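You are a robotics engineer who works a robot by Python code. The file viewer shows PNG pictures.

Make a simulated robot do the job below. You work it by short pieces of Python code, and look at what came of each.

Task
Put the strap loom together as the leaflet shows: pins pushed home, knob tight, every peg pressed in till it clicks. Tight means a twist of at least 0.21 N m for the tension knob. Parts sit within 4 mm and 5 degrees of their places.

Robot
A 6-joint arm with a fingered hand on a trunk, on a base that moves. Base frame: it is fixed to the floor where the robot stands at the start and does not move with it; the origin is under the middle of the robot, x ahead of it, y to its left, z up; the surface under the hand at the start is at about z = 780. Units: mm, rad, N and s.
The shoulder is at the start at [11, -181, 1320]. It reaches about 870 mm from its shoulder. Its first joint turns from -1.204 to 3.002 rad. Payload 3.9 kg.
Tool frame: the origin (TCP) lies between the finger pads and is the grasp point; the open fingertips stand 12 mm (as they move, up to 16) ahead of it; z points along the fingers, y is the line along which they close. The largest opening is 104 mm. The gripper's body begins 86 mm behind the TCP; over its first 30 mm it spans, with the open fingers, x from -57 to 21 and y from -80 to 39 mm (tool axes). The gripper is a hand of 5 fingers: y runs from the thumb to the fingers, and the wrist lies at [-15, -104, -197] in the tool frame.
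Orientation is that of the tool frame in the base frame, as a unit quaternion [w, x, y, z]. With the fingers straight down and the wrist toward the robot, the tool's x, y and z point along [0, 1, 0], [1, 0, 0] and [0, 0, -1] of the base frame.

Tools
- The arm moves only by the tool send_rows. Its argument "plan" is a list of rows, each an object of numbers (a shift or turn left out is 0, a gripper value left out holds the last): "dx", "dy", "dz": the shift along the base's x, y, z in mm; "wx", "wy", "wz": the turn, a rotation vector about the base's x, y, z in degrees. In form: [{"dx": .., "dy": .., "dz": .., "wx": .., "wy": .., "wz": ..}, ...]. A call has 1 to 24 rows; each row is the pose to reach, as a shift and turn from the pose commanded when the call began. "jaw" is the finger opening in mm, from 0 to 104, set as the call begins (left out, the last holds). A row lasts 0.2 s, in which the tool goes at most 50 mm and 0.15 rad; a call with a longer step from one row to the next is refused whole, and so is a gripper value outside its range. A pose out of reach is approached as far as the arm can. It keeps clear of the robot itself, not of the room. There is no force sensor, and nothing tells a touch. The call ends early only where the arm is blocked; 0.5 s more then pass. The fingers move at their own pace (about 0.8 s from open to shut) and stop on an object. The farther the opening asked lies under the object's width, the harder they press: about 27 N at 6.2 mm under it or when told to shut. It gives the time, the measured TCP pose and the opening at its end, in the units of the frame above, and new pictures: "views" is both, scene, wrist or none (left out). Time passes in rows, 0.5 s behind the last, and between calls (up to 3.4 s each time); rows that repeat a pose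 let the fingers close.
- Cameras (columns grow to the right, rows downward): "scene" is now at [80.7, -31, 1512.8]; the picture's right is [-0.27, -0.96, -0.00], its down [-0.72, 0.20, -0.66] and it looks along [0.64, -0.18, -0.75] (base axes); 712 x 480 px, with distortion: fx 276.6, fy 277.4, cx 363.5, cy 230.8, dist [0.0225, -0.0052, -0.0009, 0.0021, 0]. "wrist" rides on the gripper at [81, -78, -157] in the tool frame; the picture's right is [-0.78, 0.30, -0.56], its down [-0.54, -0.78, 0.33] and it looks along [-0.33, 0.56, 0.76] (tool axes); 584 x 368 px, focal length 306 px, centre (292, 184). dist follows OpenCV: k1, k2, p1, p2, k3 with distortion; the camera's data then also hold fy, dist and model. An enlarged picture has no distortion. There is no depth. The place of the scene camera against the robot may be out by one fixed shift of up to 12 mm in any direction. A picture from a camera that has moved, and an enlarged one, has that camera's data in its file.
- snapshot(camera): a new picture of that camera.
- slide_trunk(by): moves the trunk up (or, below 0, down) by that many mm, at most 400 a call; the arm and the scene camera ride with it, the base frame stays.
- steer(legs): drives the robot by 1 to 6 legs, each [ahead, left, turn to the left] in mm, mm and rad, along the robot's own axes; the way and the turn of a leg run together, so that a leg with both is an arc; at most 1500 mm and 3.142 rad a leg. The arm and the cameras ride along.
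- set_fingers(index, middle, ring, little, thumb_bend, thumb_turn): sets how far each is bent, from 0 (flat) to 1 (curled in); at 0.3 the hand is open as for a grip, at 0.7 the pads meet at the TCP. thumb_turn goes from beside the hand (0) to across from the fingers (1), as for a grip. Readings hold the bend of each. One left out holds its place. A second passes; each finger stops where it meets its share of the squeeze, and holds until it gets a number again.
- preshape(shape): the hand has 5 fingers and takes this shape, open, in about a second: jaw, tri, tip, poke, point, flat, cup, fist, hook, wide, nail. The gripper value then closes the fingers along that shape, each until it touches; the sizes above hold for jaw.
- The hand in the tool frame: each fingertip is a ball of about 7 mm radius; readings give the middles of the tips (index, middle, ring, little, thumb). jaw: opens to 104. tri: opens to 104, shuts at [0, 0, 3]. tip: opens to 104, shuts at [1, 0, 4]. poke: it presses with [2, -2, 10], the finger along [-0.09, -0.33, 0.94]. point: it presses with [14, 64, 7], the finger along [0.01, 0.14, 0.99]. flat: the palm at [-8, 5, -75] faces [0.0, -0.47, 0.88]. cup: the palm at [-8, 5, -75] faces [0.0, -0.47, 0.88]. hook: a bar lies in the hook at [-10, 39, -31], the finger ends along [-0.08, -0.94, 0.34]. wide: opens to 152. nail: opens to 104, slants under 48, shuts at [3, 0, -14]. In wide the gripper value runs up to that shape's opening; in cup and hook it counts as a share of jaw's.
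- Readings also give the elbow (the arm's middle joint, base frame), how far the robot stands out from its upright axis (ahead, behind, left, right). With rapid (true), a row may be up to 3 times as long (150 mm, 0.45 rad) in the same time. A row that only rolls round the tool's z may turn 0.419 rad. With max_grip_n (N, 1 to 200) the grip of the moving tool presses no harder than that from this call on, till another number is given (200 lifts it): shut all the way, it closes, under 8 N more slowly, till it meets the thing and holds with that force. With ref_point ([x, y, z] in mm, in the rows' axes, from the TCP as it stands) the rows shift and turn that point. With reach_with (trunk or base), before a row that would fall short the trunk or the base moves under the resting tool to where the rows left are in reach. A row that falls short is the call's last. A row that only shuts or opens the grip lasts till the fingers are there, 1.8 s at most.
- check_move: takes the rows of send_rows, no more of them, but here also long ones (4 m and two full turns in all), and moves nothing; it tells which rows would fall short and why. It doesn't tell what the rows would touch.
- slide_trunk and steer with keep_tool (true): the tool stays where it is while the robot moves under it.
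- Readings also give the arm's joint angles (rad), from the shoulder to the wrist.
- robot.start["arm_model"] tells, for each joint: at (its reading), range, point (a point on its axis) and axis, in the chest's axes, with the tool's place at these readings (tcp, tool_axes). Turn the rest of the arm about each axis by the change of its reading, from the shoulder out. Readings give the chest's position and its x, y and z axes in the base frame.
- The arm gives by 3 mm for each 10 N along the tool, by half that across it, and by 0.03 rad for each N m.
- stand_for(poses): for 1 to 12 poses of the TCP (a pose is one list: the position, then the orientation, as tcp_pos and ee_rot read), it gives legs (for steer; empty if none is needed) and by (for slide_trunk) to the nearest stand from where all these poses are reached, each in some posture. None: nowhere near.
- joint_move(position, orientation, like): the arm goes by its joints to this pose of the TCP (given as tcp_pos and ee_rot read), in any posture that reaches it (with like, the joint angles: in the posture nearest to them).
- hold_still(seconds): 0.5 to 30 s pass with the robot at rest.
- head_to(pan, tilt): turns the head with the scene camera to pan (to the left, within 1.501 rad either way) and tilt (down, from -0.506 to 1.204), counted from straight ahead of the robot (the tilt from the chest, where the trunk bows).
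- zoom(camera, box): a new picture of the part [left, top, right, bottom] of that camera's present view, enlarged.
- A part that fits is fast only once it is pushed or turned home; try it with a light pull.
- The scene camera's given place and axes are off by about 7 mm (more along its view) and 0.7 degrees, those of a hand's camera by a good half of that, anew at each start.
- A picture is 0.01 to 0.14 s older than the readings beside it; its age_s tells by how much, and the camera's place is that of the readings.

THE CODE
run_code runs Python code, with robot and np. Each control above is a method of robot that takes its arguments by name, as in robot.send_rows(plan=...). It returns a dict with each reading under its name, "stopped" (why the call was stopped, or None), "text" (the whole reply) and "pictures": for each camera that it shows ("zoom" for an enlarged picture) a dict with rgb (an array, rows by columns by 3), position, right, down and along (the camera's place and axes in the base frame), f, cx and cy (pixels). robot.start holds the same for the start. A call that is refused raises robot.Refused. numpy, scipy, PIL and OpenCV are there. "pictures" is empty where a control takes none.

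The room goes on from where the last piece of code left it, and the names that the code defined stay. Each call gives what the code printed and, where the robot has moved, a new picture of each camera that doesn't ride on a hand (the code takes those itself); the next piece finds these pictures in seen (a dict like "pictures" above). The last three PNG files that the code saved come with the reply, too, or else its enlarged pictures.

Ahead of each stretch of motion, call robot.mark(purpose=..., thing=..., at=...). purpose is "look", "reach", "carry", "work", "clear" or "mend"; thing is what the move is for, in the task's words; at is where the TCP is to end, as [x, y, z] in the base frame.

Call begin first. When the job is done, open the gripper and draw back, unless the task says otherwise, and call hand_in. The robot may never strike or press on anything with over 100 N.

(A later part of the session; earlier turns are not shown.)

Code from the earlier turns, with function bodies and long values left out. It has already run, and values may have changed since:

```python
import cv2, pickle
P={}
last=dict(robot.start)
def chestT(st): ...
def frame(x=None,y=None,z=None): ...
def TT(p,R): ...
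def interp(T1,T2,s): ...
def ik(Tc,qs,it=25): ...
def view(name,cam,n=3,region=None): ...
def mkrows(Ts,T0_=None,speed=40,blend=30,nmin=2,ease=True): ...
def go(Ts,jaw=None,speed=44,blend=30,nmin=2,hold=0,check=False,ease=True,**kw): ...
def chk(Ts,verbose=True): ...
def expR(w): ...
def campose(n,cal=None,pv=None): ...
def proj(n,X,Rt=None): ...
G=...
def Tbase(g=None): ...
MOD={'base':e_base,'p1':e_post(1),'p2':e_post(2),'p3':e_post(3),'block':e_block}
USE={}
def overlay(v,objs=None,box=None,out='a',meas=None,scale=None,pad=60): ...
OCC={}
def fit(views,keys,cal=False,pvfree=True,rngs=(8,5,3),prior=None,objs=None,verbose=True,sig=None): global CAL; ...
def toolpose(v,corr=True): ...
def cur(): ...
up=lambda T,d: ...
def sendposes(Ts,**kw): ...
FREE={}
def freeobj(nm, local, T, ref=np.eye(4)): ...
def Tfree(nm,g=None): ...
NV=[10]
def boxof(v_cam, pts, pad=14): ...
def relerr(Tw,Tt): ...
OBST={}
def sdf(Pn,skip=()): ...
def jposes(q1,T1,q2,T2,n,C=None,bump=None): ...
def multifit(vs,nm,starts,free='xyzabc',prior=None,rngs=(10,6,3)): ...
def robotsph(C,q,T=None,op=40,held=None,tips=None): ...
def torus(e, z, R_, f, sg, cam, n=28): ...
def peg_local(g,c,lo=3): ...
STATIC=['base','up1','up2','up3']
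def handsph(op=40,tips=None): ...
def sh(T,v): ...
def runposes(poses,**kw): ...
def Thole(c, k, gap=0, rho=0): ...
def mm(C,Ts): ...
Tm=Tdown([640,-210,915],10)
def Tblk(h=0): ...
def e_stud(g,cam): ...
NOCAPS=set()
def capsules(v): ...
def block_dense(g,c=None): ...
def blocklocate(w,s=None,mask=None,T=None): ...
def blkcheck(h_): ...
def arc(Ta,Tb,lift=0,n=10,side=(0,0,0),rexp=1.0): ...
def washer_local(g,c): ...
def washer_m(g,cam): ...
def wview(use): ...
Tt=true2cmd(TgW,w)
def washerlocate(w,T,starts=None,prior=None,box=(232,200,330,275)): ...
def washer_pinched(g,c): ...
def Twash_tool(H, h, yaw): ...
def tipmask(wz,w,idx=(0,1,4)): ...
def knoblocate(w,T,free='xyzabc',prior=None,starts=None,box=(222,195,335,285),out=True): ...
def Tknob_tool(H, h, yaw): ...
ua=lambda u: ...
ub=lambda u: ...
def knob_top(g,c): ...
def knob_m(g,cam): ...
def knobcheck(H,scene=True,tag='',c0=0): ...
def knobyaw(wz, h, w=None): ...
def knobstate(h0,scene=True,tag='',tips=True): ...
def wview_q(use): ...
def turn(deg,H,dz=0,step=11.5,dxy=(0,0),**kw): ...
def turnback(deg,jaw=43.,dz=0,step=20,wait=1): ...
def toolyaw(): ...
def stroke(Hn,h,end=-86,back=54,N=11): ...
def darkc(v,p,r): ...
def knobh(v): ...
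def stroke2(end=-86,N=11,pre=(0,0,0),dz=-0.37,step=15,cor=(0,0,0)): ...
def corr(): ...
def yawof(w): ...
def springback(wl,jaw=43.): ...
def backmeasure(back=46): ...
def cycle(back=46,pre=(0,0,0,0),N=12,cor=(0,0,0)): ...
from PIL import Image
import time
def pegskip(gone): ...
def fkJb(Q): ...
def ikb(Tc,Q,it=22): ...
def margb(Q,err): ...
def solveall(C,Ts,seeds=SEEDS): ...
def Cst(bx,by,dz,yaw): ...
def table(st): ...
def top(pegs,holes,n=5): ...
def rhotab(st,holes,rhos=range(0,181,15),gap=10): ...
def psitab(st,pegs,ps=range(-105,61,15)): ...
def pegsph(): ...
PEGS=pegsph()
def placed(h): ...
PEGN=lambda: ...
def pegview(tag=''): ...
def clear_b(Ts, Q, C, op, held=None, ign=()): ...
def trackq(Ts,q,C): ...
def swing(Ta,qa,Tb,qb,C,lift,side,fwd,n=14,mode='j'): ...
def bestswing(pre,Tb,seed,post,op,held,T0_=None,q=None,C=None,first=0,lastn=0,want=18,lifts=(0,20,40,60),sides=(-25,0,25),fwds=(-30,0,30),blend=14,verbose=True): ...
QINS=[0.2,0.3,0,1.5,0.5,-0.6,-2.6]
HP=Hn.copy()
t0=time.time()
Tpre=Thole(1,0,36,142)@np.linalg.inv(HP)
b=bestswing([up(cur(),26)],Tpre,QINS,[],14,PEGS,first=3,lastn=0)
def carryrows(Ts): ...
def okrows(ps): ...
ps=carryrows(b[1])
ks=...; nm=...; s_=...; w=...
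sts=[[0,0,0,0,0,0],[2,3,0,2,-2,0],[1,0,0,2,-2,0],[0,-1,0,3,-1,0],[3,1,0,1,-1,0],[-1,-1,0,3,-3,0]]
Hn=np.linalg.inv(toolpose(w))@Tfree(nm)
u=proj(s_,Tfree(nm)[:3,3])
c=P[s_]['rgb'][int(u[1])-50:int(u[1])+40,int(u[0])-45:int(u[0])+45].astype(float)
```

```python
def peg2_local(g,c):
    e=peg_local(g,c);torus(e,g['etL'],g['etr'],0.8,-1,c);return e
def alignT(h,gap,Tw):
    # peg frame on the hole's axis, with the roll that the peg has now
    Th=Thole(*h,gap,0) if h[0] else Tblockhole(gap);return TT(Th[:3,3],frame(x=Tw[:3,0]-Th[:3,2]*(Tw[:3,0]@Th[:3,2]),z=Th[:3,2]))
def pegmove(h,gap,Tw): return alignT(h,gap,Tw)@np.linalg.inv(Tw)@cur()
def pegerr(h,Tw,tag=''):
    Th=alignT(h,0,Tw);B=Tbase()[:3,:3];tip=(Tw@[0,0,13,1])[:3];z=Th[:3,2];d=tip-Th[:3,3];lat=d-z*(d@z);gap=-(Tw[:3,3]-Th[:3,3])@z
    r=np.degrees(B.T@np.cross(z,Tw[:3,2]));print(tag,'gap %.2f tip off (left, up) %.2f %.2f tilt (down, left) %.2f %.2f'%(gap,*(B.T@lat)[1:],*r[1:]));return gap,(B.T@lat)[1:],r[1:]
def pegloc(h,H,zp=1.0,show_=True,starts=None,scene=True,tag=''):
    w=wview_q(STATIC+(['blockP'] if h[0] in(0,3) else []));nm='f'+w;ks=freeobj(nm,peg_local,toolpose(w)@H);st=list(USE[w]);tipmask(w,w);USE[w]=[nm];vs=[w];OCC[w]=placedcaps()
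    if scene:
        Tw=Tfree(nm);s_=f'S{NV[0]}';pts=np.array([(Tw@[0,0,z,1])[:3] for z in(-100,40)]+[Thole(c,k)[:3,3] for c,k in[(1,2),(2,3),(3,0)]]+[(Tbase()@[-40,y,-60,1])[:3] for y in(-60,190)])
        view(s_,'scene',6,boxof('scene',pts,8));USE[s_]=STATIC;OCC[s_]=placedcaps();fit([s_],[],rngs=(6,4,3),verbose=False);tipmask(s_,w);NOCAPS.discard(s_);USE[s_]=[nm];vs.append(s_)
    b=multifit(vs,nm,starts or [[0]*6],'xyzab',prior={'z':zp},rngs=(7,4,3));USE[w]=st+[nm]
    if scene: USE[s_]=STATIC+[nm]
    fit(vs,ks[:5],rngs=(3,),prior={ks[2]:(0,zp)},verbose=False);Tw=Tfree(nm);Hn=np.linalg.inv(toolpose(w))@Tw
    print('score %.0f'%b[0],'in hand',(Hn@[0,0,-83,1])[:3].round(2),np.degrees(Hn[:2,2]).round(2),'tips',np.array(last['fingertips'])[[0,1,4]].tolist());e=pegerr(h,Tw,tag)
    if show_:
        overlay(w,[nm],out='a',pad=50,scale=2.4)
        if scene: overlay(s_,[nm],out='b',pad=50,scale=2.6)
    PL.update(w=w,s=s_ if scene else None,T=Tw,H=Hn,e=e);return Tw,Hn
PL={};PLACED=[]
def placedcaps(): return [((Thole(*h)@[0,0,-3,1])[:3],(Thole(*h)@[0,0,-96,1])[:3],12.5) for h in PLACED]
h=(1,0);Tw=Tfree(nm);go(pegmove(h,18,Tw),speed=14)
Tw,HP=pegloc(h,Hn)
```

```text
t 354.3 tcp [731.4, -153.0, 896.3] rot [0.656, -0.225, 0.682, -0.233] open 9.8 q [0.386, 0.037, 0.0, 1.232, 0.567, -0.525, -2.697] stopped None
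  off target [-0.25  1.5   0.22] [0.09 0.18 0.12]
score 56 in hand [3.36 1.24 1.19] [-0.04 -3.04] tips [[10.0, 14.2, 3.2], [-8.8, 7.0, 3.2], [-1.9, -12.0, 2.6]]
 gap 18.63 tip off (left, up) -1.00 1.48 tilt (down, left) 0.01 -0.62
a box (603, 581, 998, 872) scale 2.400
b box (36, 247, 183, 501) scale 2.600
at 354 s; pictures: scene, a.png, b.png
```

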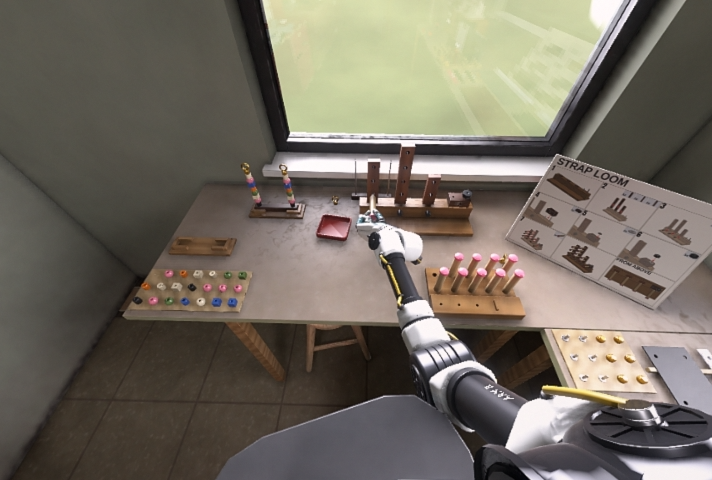

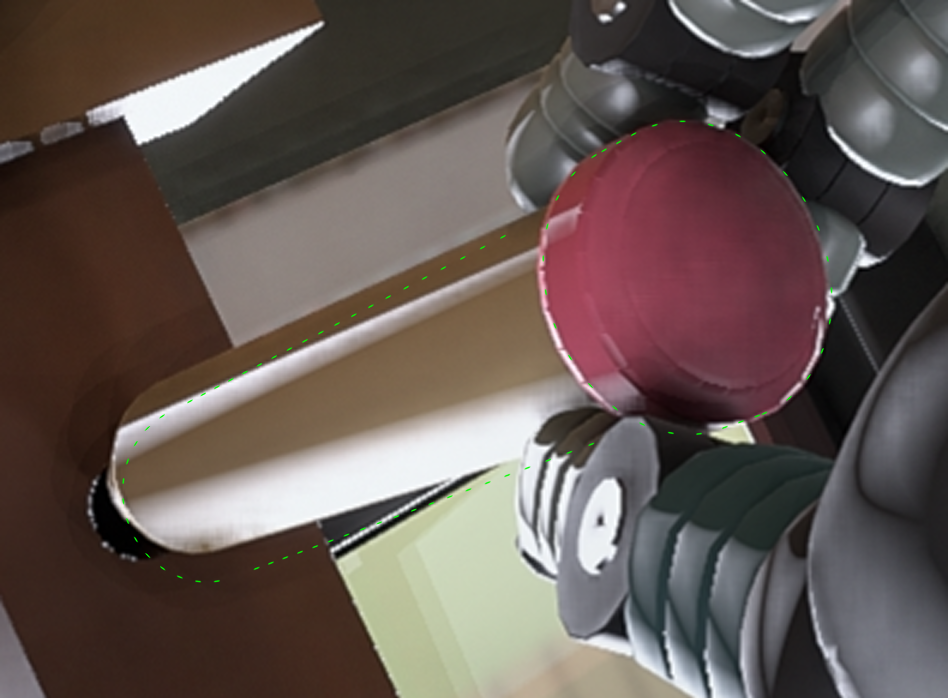

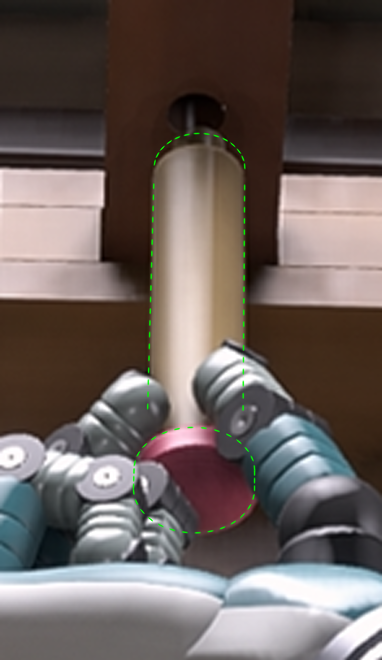

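```python
def tiltstarts(ds=(-3,0,3),s=83):
    return [[dx,dy,0,-np.degrees(dy/s),np.degrees(dx/s),0] for dx in ds for dy in ds]
w=PL['w'];s_=PL['s'];nm='f'+w;ks=FREE[nm][2];USE[w]=[nm];USE[s_]=[nm]
print(multifit([w,s_],nm,tiltstarts(),'xyzab',prior={'z':1.0},rngs=(7,4,3)))
Tw=Tfree(nm);Hn=np.linalg.inv(toolpose(w))@Tw;print(Hn,(Hn@[0,0,-83,1])[:3]);pegerr(h,Tw);overlay(w,[nm],out='a',pad=50,scale=2.4);overlay(s_,[nm],out='b',pad=50,scale=3.6);print(last['bend'],cur()[:3,:3])
```

```text
(np.float64(97.8415557773069), [3.444112390882931, 0.38488452493153935, -0.302020446020931, -0.6619071736600942, 1.9865171962723276, 0.0])
[[ 1.    -0.     0.028  6.112]
 [ 0.001  1.    -0.031 -1.038]
 [-0.028  0.031  0.999 84.123]
 [ 0.     0.     0.     1.   ]] [3.758 1.511 1.196]
 gap 18.70 tip off (left, up) -1.05 -2.51 tilt (down, left) 2.10 -0.63
a box (598, 580, 998, 861) scale 2.400
b box (36, 252, 183, 501) scale 3.600
[0.65, 0.7, 1.0, 1.0, 0.66, 1.0] [[-0.038 -0.003  0.999]
 [-0.613  0.79  -0.021]
 [-0.789 -0.613 -0.031]]
at 354 s; pictures: a.png, b.png
```

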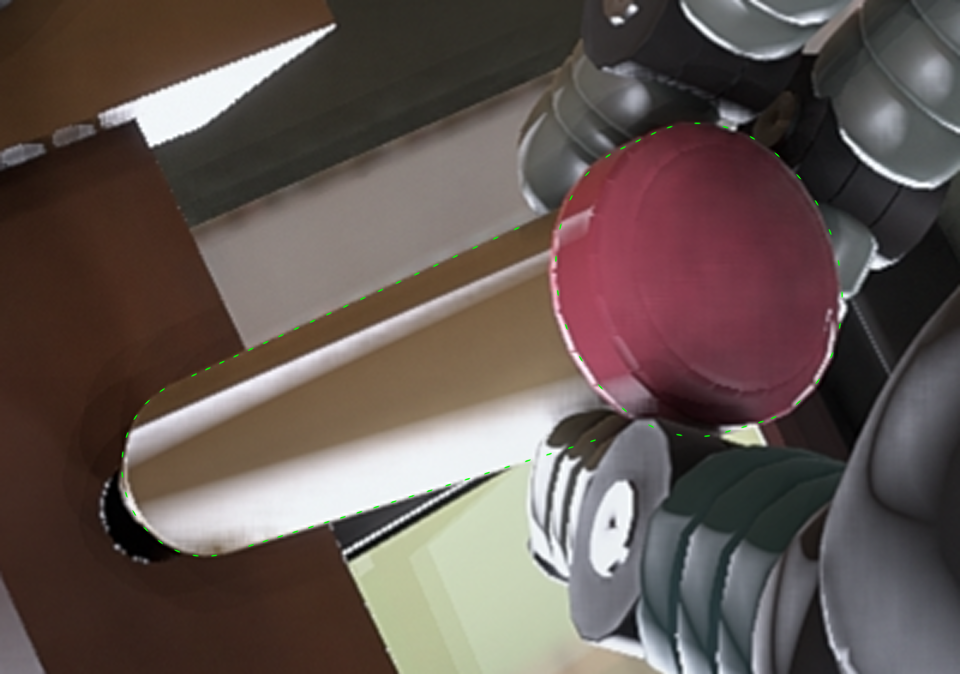

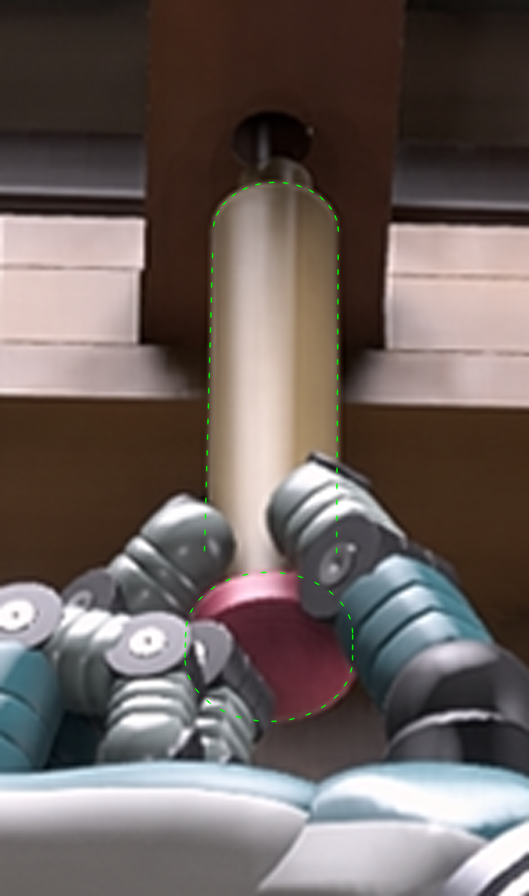

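```python
MOD_=MOD[nm]
def m2(g,cam,nm=nm):
    Tw_=Tfree(nm,g);return peg2_local(g,Tw_[:3,:3].T@(cam-Tw_[:3,3])).out(Tw_)
G['etL']=13.2;MOD[nm]=m2;fit([s_],['etL'],rngs=(3,2),pvfree=False);overlay(s_,[nm],out='c',pad=30,scale=4)
Tdro=Tw@TT([0,0,-83])@TT([0,0,0],expR(Tw[:3,:3].T@np.array([0,np.radians(0.65),0])))@TT([0,0,83])
pegerr(h,Tdro,'foreseen')
Tt=pegmove(h,G['etL']-2.0,Tdro);Tm=pegmove(h,G['etL']+2.5,Tdro)
sendposes([Tm,Tt])
Tw,HP=pegloc(h,Hn,starts=tiltstarts())
```

```text
etL=12.10(0.66)
  S157 55 med 0.32 in 1.00 [ 0.104 -0.378 -0.035 -0.054 -0.018 -0.027]
c box (56, 271, 163, 481) scale 4.000
Traceback (most recent call last):
  File "code243", line 5, in <module>
    Tdro=Tw@TT([0,0,-83])@TT([0,0,0],expR(Tw[:3,:3].T@np.array([0,np.radians(0.65),0])))@TT([0,0,83])
            ~~^^^^^^^^^^^
TypeError: TT() missing 1 required positional argument: 'R'
at 354 s; pictures: c.png
```

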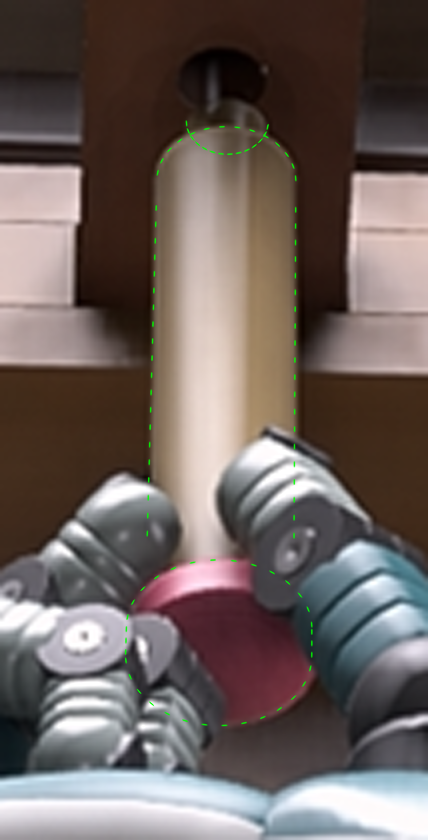

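```python
I3=np.eye(3)
def peg2_local(g,c):
    e=peg_local(g,c);torus(e,g['etL'],g['etr'],0.8,1,c);return e
G['etL']=13.2;fit(['S156'],[],objs=STATIC,rngs=(3,),verbose=False)
def m3(g,cam):
    Tw_=Tfree('fW155',g);return peg2_local(g,Tw_[:3,:3].T@(cam-Tw_[:3,3])).out(Tw_)
MOD['fW155']=m3;USE['S156']=['fW155']
fit([s_,'S156'],['etL','etr'],rngs=(3,2),pvfree=False,prior={'etr':(5.9,0.2)});overlay('S156',['fW155'],out='c',pad=30,scale=4)
assert 12<G['etL']<15.5
Tdro=Tw@TT([0,0,-83],expR(Tw[:3,:3].T@np.array([0,np.radians(0.65),0])))@TT([0,0,83],I3)
pegerr(h,Tdro,'foreseen')
Tt=pegmove(h,G['etL']-2.0,Tdro);Tm=pegmove(h,G['etL']+2.5,Tdro)
sendposes([Tm,Tt])
Tw,HP=pegloc(h,Hn,starts=tiltstarts())
```

```text
etL=11.15(0.38) etr=5.88(0.17)
  S157 57 med 0.29 in 1.00 [ 0.104 -0.378 -0.035 -0.054 -0.018 -0.027]
  S156 78 med 0.11 in 0.97 [ 0.183 -0.36  -0.09  -0.041 -0.014 -0.013]
c box (170, 345, 279, 571) scale 4.000
Traceback (most recent call last):
  File "code244", line 9, in <module>
    assert 12<G['etL']<15.5
           ^^^^^^^^^^^^^^^^
AssertionError
at 354 s; pictures: c.png
```

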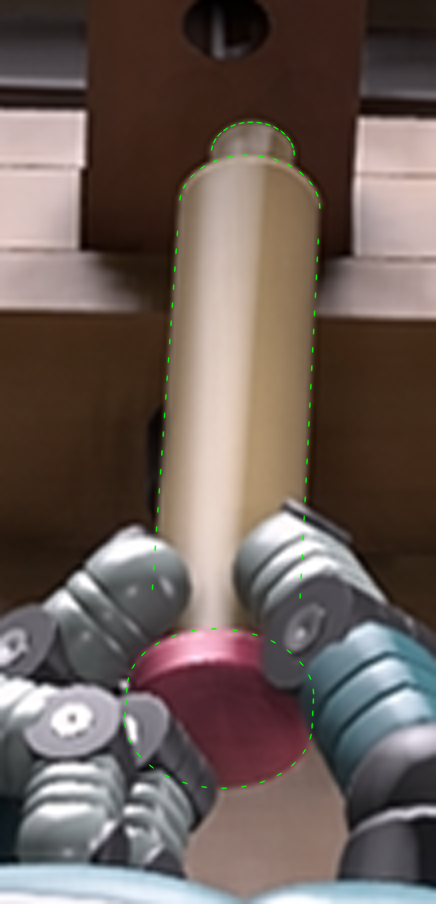

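```python
G['etL']=11.3
Tdro=Tw@TT([0,0,-83],expR(Tw[:3,:3].T@np.array([0,np.radians(0.65),0])))@TT([0,0,83],I3)
pegerr(h,Tdro,'foreseen')
Tt=pegmove(h,9.0,Tdro);Tm=pegmove(h,14,Tdro)
sendposes([Tm,Tt])
Tw,HP=pegloc(h,Hn,starts=tiltstarts())
```

```text
foreseen gap 18.74 tip off (left, up) -1.05 -3.60 tilt (down, left) 2.75 -0.63
t 355.1 tcp [740.4, -153.8, 895.9] rot [0.674, -0.224, 0.663, -0.236] open 9.0 q [0.412, 0.049, 0.0, 1.169, 0.681, -0.466, -2.829] stopped None
  off target [0.03 0.38 0.21] [-0.08 -0.33  0.13]
score 92 in hand [4.19 1.36 1.01] [ 2.32 -1.94] tips [[10.2, 13.7, 2.8], [-8.4, 6.1, 2.2], [-1.7, -11.8, 3.2]]
 gap 9.50 tip off (left, up) -0.22 0.26 tilt (down, left) -0.51 -0.40
a box (593, 580, 997, 859) scale 2.400
b box (36, 238, 182, 491) scale 2.600
at 355 s; pictures: scene, a.png, b.png
```

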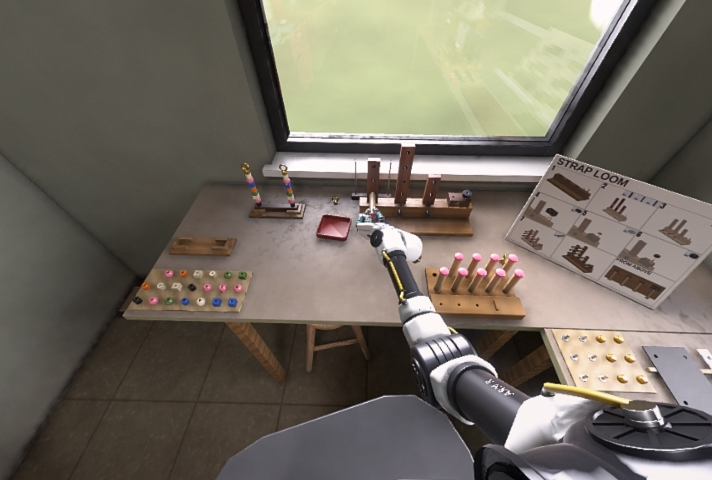

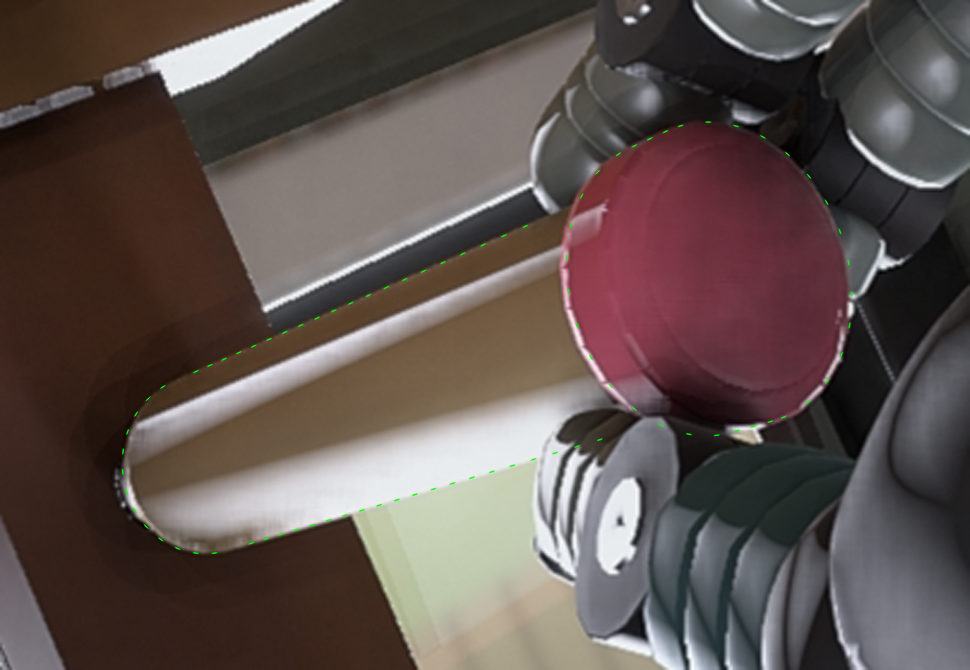

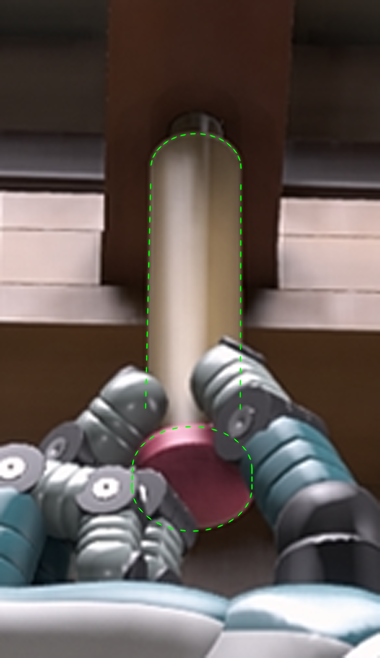

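```python
robot.mark(purpose='work',thing='peg',at=[float(v) for v in pegmove(h,0,Tw)[:3,3].round()])
Ts_=[pegmove(h,g_,Tw) for g_ in (6,2,-1,-3)];print(trackq(Ts_,np.array(last['joint angles']),chestT(last)))
assert okrows(Ts_)
sendposes(Ts_)
Tw,HP=pegloc(h,HP,starts=tiltstarts((-2,0,2)),zp=3)
```

```text
(array([[ 0.43 ,  0.07 ,  0.   ,  1.143,  0.734, -0.475, -2.863],
       [ 0.446,  0.073,  0.   ,  1.121,  0.748, -0.472, -2.876],
       [ 0.458,  0.075,  0.   ,  1.104,  0.759, -0.469, -2.887],
       [ 0.466,  0.076,  0.   ,  1.092,  0.767, -0.467, -2.895]]), np.float64(0.0673117108854819), np.float64(0.08555476878747115))
t 356.3 tcp [749.7, -156.6, 893.1] rot [0.67, -0.229, 0.668, -0.231] open 8.5 q [0.452, 0.065, 0.0, 1.117, 0.719, -0.48, -2.855] stopped None
  off target [-4.49 -1.45 -1.83] [0.05 0.45 0.02]
score 87 in hand [ 4.95  3.81 -0.39] [-0.29 -3.68] tips [[10.0, 15.6, 3.2], [-9.0, 1.0, 0.4], [-3.0, -8.7, 0.9]]
 gap 2.71 tip off (left, up) 0.00 0.46 tilt (down, left) -2.66 0.24
a box (604, 563, 1001, 864) scale 2.400
b box (38, 231, 183, 486) scale 2.600
at 356 s; pictures: scene, a.png, b.png
```

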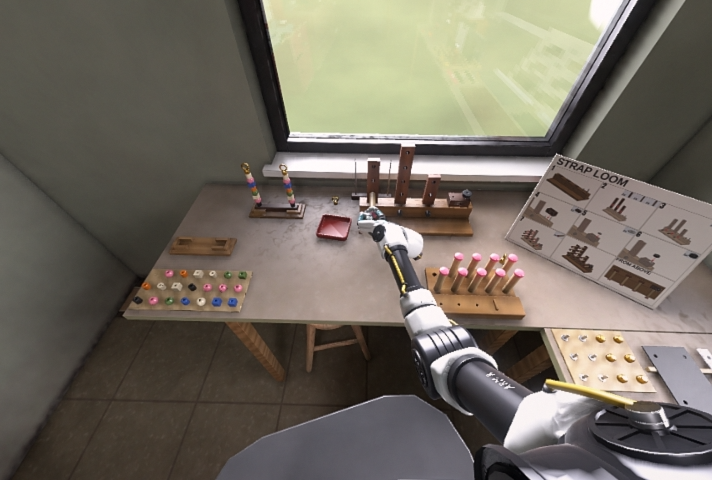

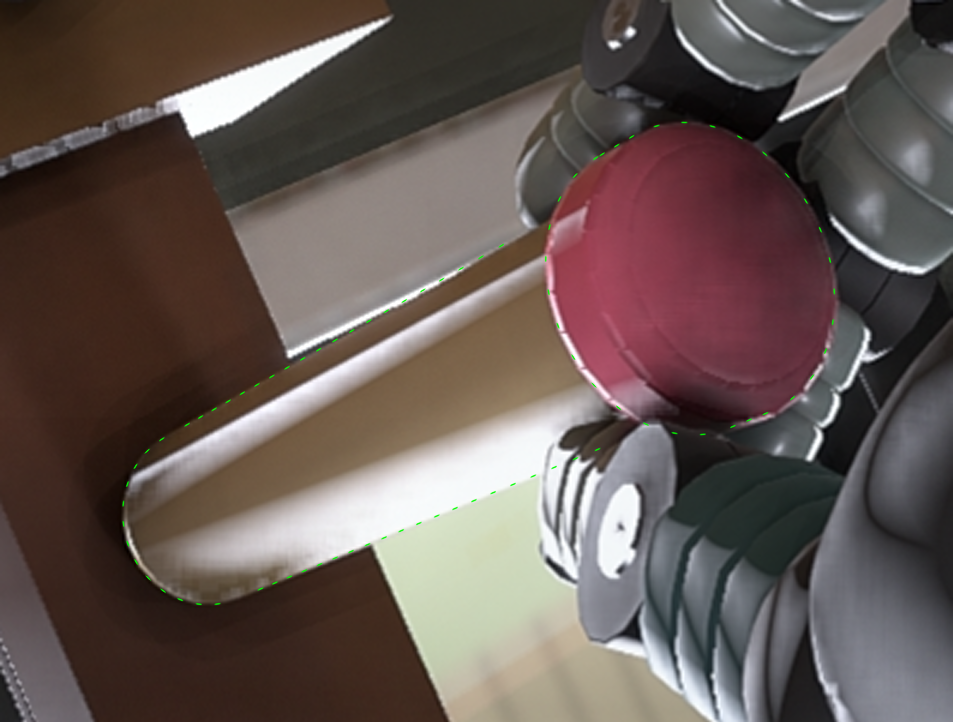

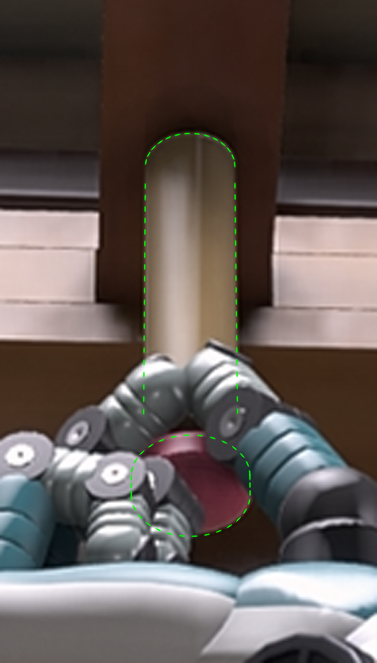

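```python
Ts_=[pegmove(h,g_,Tw) for g_ in (2.7,1,-0.6)];print(trackq(Ts_,np.array(last['joint angles']),chestT(last)))
assert okrows(Ts_)
sendposes(Ts_)
Tw,HP=pegloc(h,HP,starts=tiltstarts((-3,0,3)),zp=3)
```

```text
(array([[ 0.461,  0.07 ,  0.   ,  1.129,  0.669, -0.529, -2.773],
       [ 0.467,  0.071,  0.   ,  1.119,  0.674, -0.527, -2.778],
       [ 0.474,  0.072,  0.   ,  1.11 ,  0.679, -0.526, -2.783]]), np.float64(0.012843665841426004), np.float64(0.17513105790393624))
t 357.3 tcp [751.3, -155.2, 898.5] rot [0.652, -0.232, 0.685, -0.228] open 8.7 q [0.468, 0.056, 0.0, 1.124, 0.632, -0.531, -2.751] stopped None
  off target [-1.02  0.05  0.43] [-0.2   0.14 -0.17]
score 89 in hand [ 5.73  3.96 -0.77] [-0.22 -3.81] tips [[8.4, 17.2, 4.2], [-8.4, -0.7, -1.3], [-0.3, -8.4, 1.8]]
 gap 1.49 tip off (left, up) -0.20 0.09 tilt (down, left) 0.07 -0.27
a box (602, 560, 999, 862) scale 2.400
b box (36, 229, 182, 479) scale 2.600
at 357 s; pictures: scene, a.png, b.png
```

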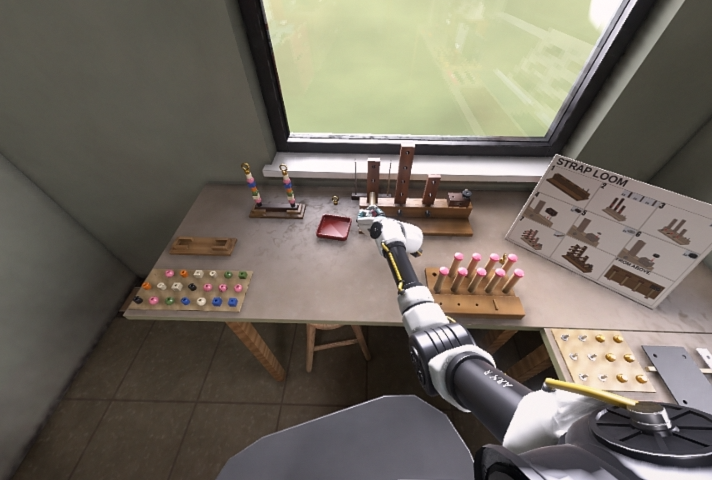

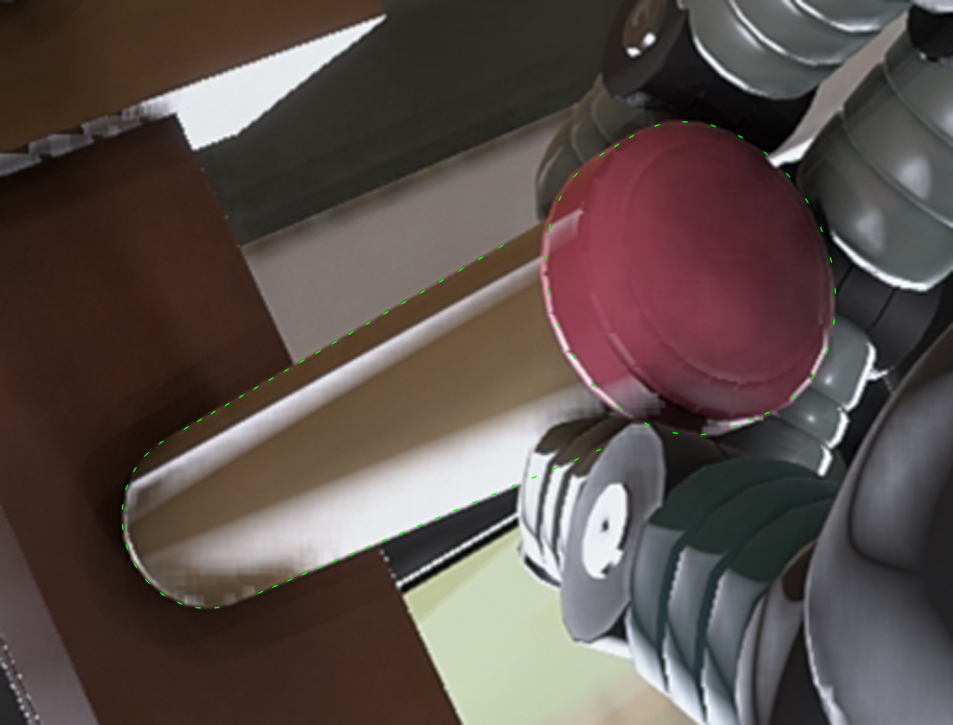

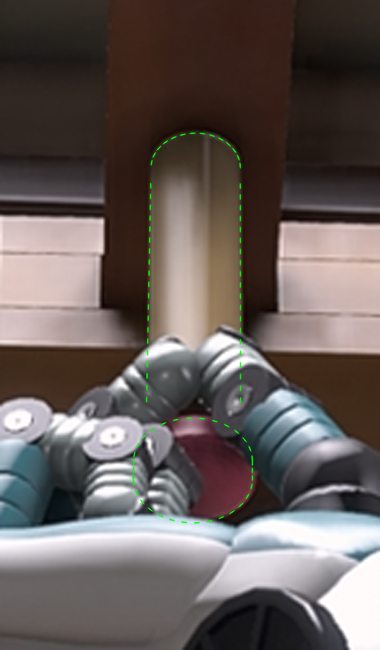

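```python
w=PL['w'];s_=PL['s'];nm='f'+w;ks=FREE[nm][2]
ku=[f'up1_{x}' for x in 'xyzab'];g_old={k:G[k] for k in ku}
fit([w,s_],ku+ks[:5],rngs=(4,3),prior={**{k:(G[k],0.6) for k in ku},'up1_x':(G['up1_x'],0.15),ks[2]:(0,3)});print({k:round(G[k]-g_old[k],2) for k in ku});pegerr(h,Tfree(nm))
print(FREE['up1'][0],FREE['up1'][1])
overlay(w,['up1',nm],out='a',pad=20);overlay(s_,['up1',nm],out='b',pad=30,scale=2.2)
```

```text
up1_x=-0.56(0.10) up1_y=0.07(0.10) up1_z=-0.32(0.37) up1_a=-0.25(0.29) up1_b=0.94(0.12) fW160_x=0.97(0.12) fW160_y=-0.02(0.12) fW160_z=0.44(0.27) fW160_a=0.15(0.12) fW160_b=0.09(0.12)
  W160 274 med 0.40 in 0.79 [-0.183  0.214 -0.113  0.079  0.021  0.017]
  S160 575 med 0.21 in 0.89 [ 0.027 -0.311  0.015 -0.051 -0.016 -0.025]
{'up1_x': 0.04, 'up1_y': 0.09, 'up1_z': 0.03, 'up1_a': -0.32, 'up1_b': 1.05}
 gap 2.41 tip off (left, up) -0.28 0.01 tilt (down, left) -0.97 0.02
[[   0.       0.054   -0.999  843.332]
 [   0.       0.999    0.054 -161.668]
 [   1.       0.       0.     798.823]
 [   0.       0.       0.       1.   ]] [[1. 0. 0. 0.]
 [0. 1. 0. 0.]
 [0. 0. 1. 0.]
 [0. 0. 0. 1.]]
a box (532, 590, 969, 1105) scale 1.942
b box (45, 46, 186, 458) scale 2.200
at 357 s; pictures: a.png, b.png
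```

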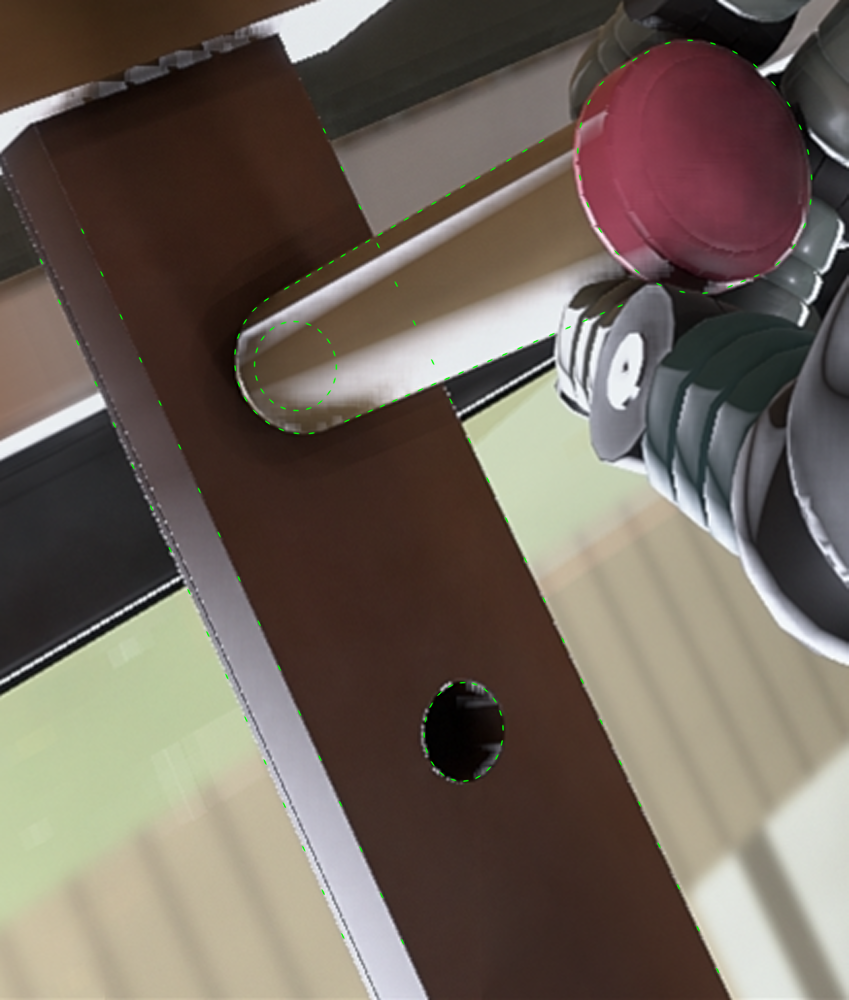

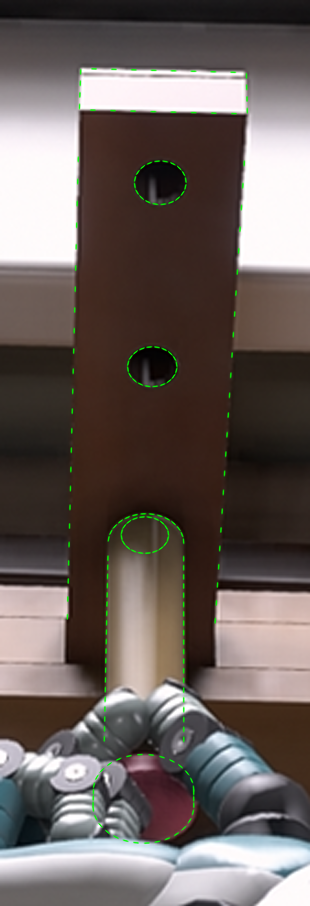

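```python
r=robot.zoom(camera='scene',box=[590,235,709,315]);im=r['pictures']['zoom']['rgb'].astype(float)
Image.fromarray(np.clip((im/255)**0.7*330,0,255).astype(np.uint8)).resize((1424,960),Image.BICUBIC).save('a.png')
best=None
for k in P:
    if k.startswith(('s0','S','w0','W')) and '_' not in k[1:3] and 'rgb' in P[k] and 'f' in P[k]:
        try:
            R,t=campose(k);pl=np.array([560,-900,830.]);uv=proj(k,pl);H_,W_=P[k]['rgb'].shape[:2]
            if (pl-t)@R[:,2]>0 and 100<uv[0]<W_-100 and 100<uv[1]<H_-100: print(k,round(P[k]['f']/np.linalg.norm(pl-t),2),end='; ')
        except Exception as e: pass
```

```text
s0 0.23; W0 1.4; S0 1.37; S1 1.26; S2 1.26; SL 0.69; SB 0.76; W108 1.43; W112 1.43; W119 1.43; W120 1.43; W123 1.44; W126 1.44; W129 1.44; W132 1.44; W135 1.43; W138 1.43; W141 1.44; W142 1.44;
at 357 s; pictures: a.png
```

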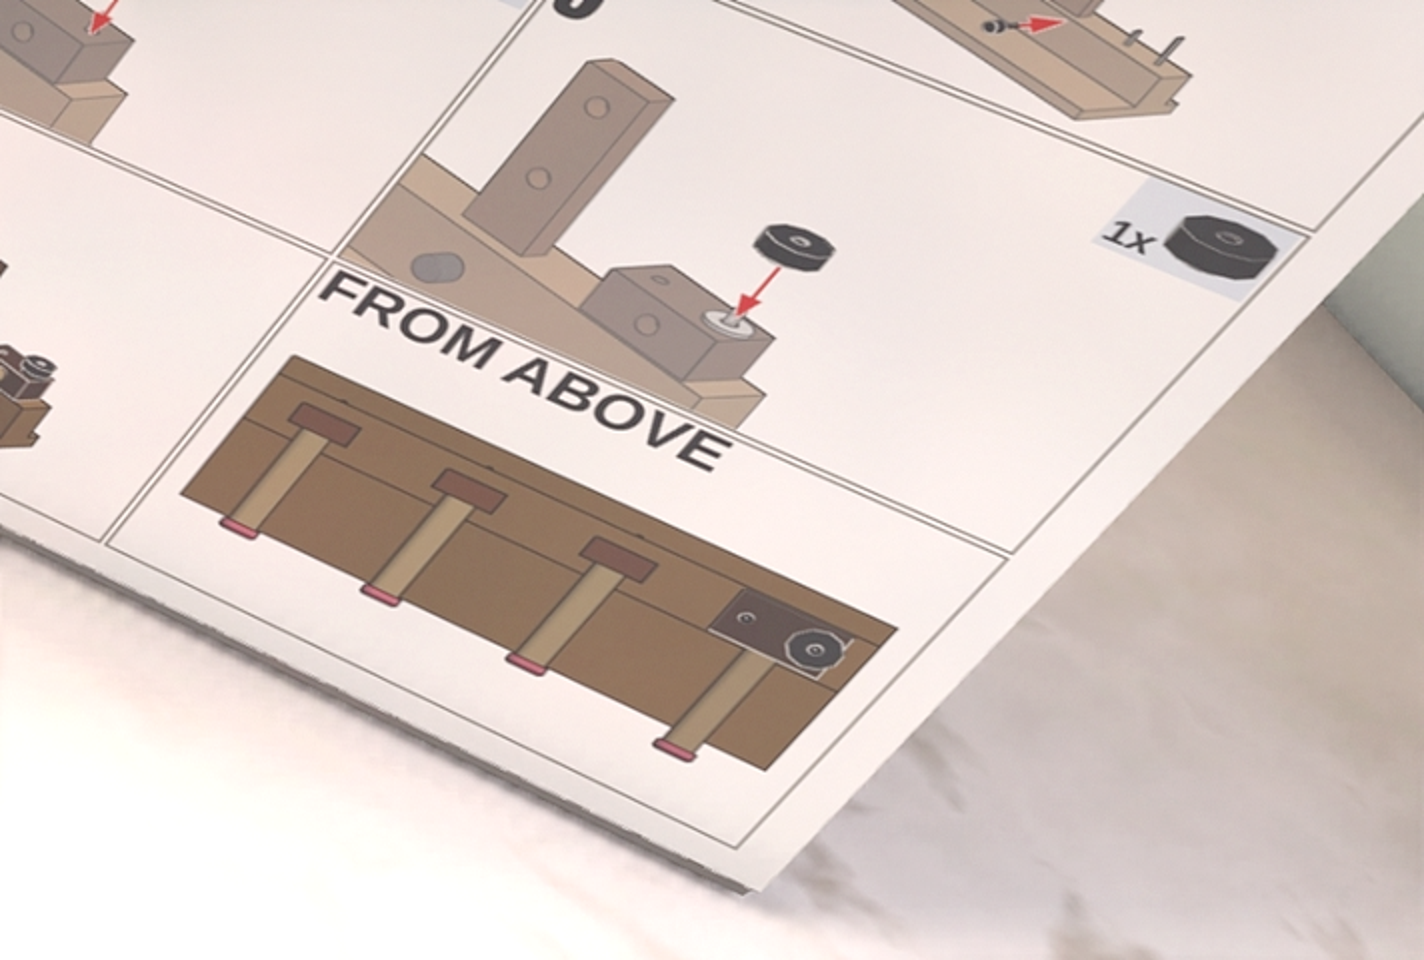

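```python
def refit_up(h,zp=3,verbose=True):
    w=PL['w'];s_=PL['s'];nm='f'+w;ks=FREE[nm][2];c=h[0];vs=[v for v in(w,s_) if v]
    if c:
        ku=[f'up{c}_{x}' for x in 'xyzab'];g_old={k:G[k] for k in ku}
        fit(vs,ku+ks[:5],rngs=(5,3),prior={**{k:(G[k],0.6) for k in ku},ku[0]:(G[ku[0]],0.15),ku[2]:(G[ku[2]],0.3),ks[2]:(0,zp)},verbose=False)
        if verbose: print('upright',[round(G[k],2) for k in ku])
    PL['T']=Tfree(nm);PL['H']=np.linalg.inv(toolpose(w))@PL['T'];PL['e']=pegerr(h,PL['T'],' ->');return PL['T'],PL['H']
def axial(ds,h,**kw):
    z=Thole(*h)[:3,2];Tc=cur();return sendposes([sh(Tc,z*d) for d in ds],**kw)
axial([2,4])
Tw,HP=pegloc(h,HP,starts=tiltstarts((-3,0,3)),zp=3);Tw,HP=refit_up(h)
```

```text
Traceback (most recent call last):
  File "code250", line 10, in <module>
    axial([2,4])
    ~~~~~^^^^^^^
TypeError: axial() missing 1 required positional argument: 'h'
at 357 s; pictures: none, as the robot has not moved
```

```python
axial([2,4],h)
Tw,HP=pegloc(h,HP,starts=tiltstarts((-3,0,3)),zp=3);Tw,HP=refit_up(h)
```

```text
t 357.9 tcp [754.5, -155.0, 897.2] rot [0.652, -0.232, 0.685, -0.228] open 8.6 q [0.482, 0.058, 0.0, 1.103, 0.642, -0.524, -2.759] stopped None
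  off target [-2.76  1.32 -0.15] [ 0.14 -0.01 -0.07]
score 95 in hand [ 6.79  4.02 -0.8 ] [-1.49 -3.83] tips [[8.4, 17.2, 4.2], [-8.8, -1.6, -2.2], [0.5, -10.7, 2.5]]
 gap 0.16 tip off (left, up) -0.13 0.27 tilt (down, left) -1.96 0.62
a box (604, 556, 995, 863) scale 2.400
b box (38, 226, 184, 477) scale 2.600
upright [-0.46, 0.26, -0.11, -0.26, 1.03]
 -> gap 0.16 tip off (left, up) -0.24 0.20 tilt (down, left) -2.05 0.61
at 358 s; pictures: scene, a.png, b.png
```

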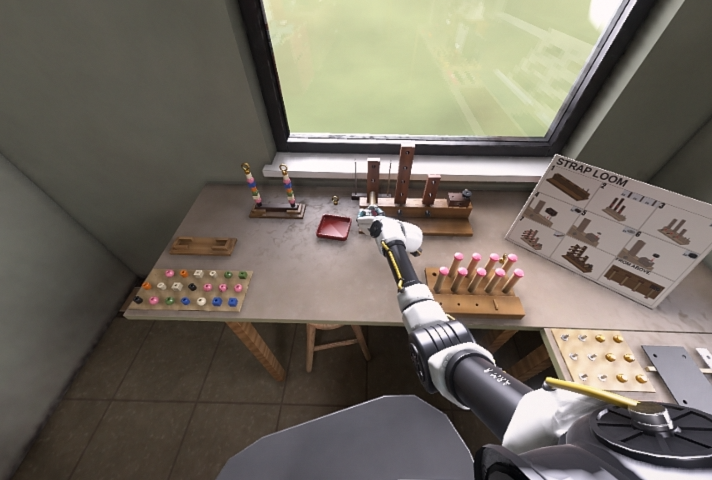

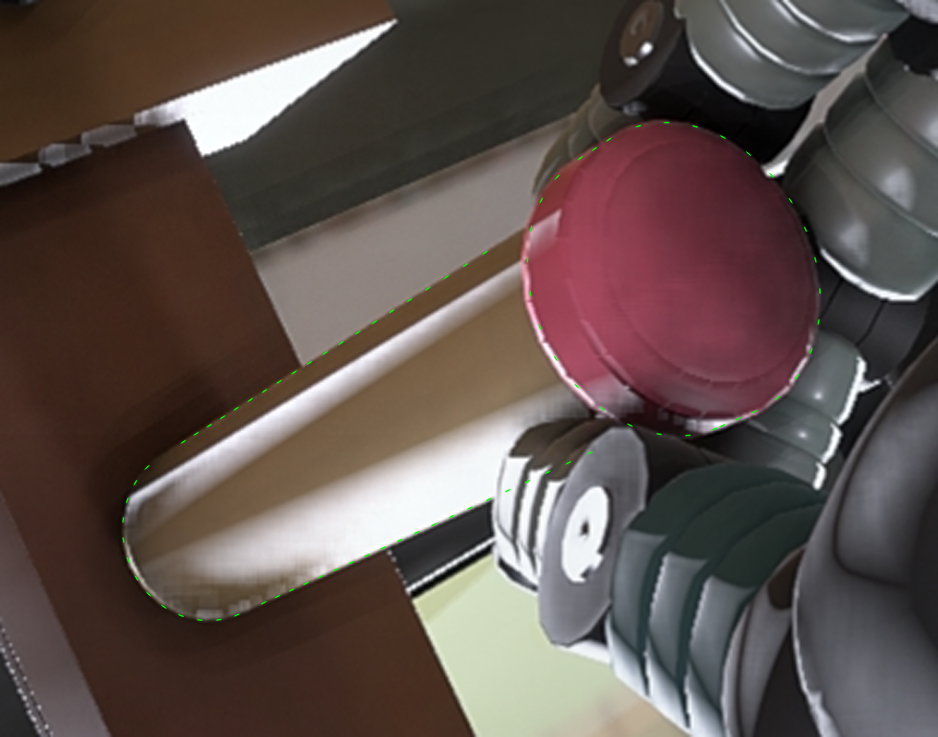

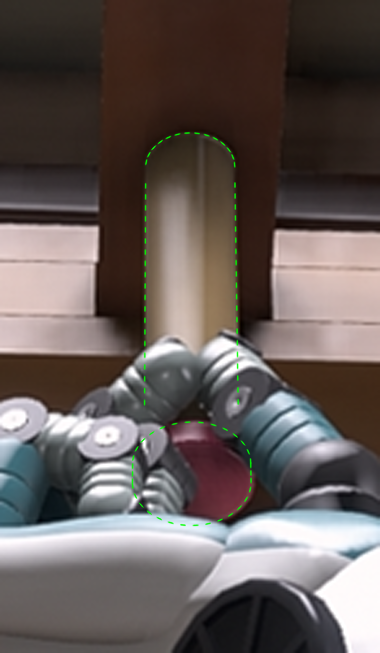

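```python
z_=Thole(*h)[:3,2];Tc=cur()
sendposes([sh(Tc,-z_*5+[0,0,0.7]),sh(Tc,-z_*10+[0,0,1.2]),sh(Tc,-z_*12+[0,0,1.2])])
Tw,HP=pegloc(h,HP,starts=tiltstarts((-3,0,3)),zp=3);Tw,HP=refit_up(h);Tw,HP=refit_up(h)
```

```text
t 358.9 tcp [749.5, -153.7, 900.5] rot [0.656, -0.231, 0.682, -0.228] open 7.5 q [0.45, 0.052, 0.0, 1.157, 0.616, -0.534, -2.737] stopped None
  off target [9.15 0.64 0.73] [ 0.12 -0.36 -0.02]
score 65 in hand [ 8.4   3.4  -0.54] [ 0.23 -3.05] tips [[13.9, 15.1, 4.0], [-10.4, -3.1, -2.1], [2.9, -10.8, 1.8]]
 gap 3.53 tip off (left, up) -0.86 -0.09 tilt (down, left) -0.63 0.22
a box (592, 556, 988, 855) scale 2.400
b box (38, 230, 184, 480) scale 2.600
upright [-0.45, 0.32, -0.03, -0.38, -0.33]
 -> gap 1.38 tip off (left, up) -0.93 -0.14 tilt (down, left) 0.74 0.35
upright [-0.43, 0.21, -0.15, -0.37, -0.84]
 -> gap 1.06 tip off (left, up) -0.86 -0.18 tilt (down, left) 1.27 0.38
at 359 s; pictures: scene, a.png, b.png
```

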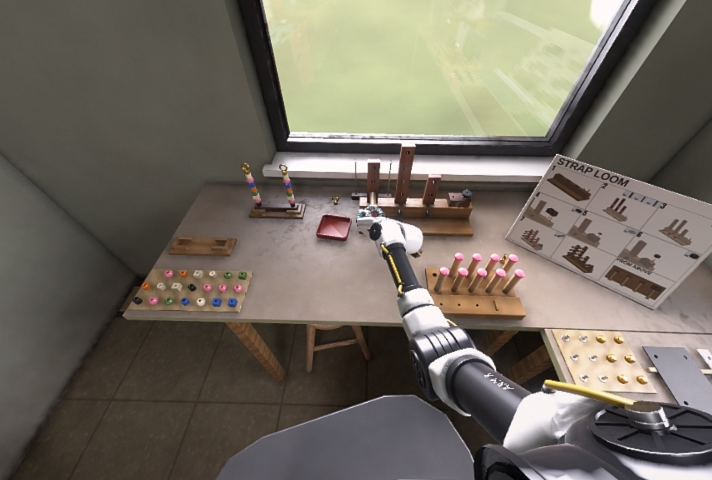

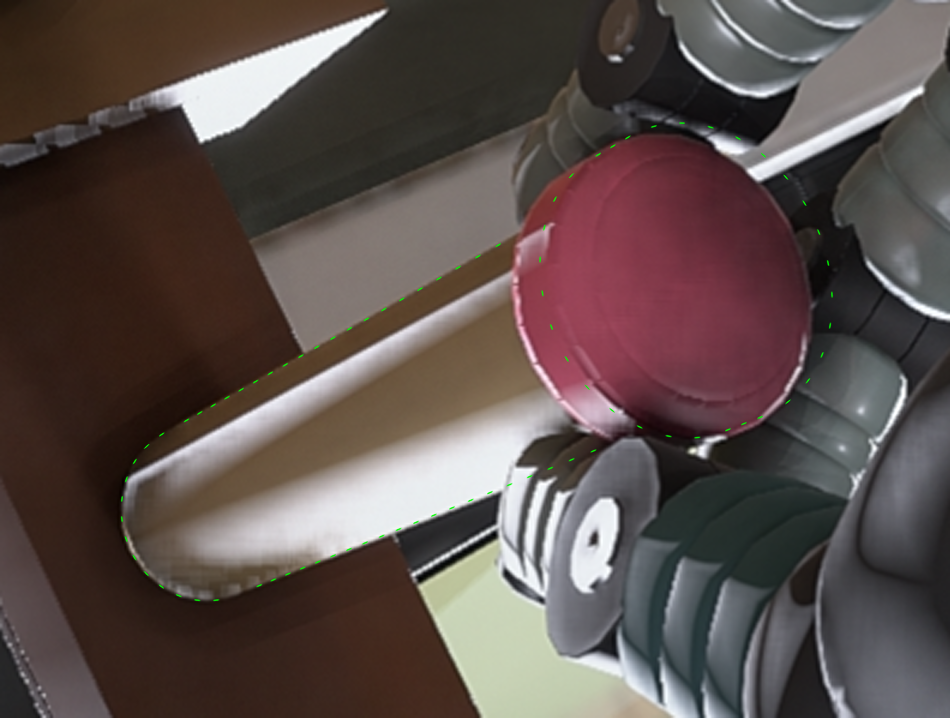

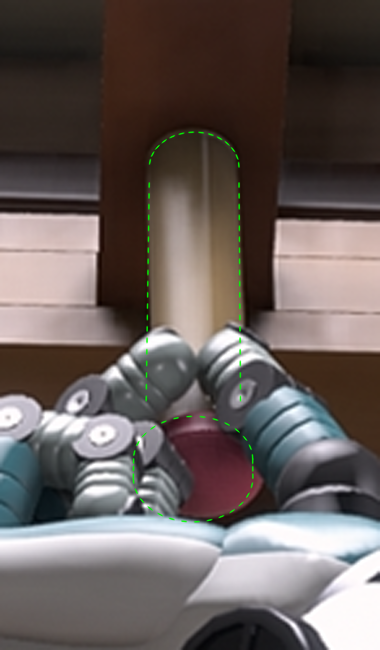

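```python
def refit_seated(h,gaps=(0,2.5),show_=True):
    w=PL['w'];s_=PL['s'];nm='f'+w;vs=[v for v in(w,s_) if v];ks=freeobj(nm,peg_local,alignT(h,0,PL['T']));old={v:list(USE[v]) for v in vs}
    for v in vs: USE[v]=[nm]
    b=multifit(vs,nm,[[0,0,-g_,a,b_,0] for g_ in gaps for a in(-1.5,1.5) for b_ in(-1.5,1.5)],'xyzab',prior={'x':.6,'y':.6,'z':3},rngs=(8,5,3))
    for v in vs: USE[v]=old[v]
    out=refit_up(h);print('score %.0f'%b[0],'in hand',(out[1]@[0,0,-83,1])[:3].round(2))
    if show_:
        overlay(w,[nm],out='a',pad=50,scale=2.4)
        if s_: overlay(s_,[nm]+([f'up{h[0]}'] if h[0] else ['blockP']),out='b',pad=30,scale=2)
    return out
Tw,HP=refit_seated(h)
```

```text
upright [-0.42, 0.21, -0.28, -0.39, -0.88]
 -> gap -0.18 tip off (left, up) 0.01 -0.22 tilt (down, left) 1.36 1.63
score 94 in hand [9.12 2.24 0.51]
a box (592, 561, 980, 855) scale 2.400
b box (45, 53, 187, 458) scale 2.000
at 359 s; pictures: a.png, b.png
```

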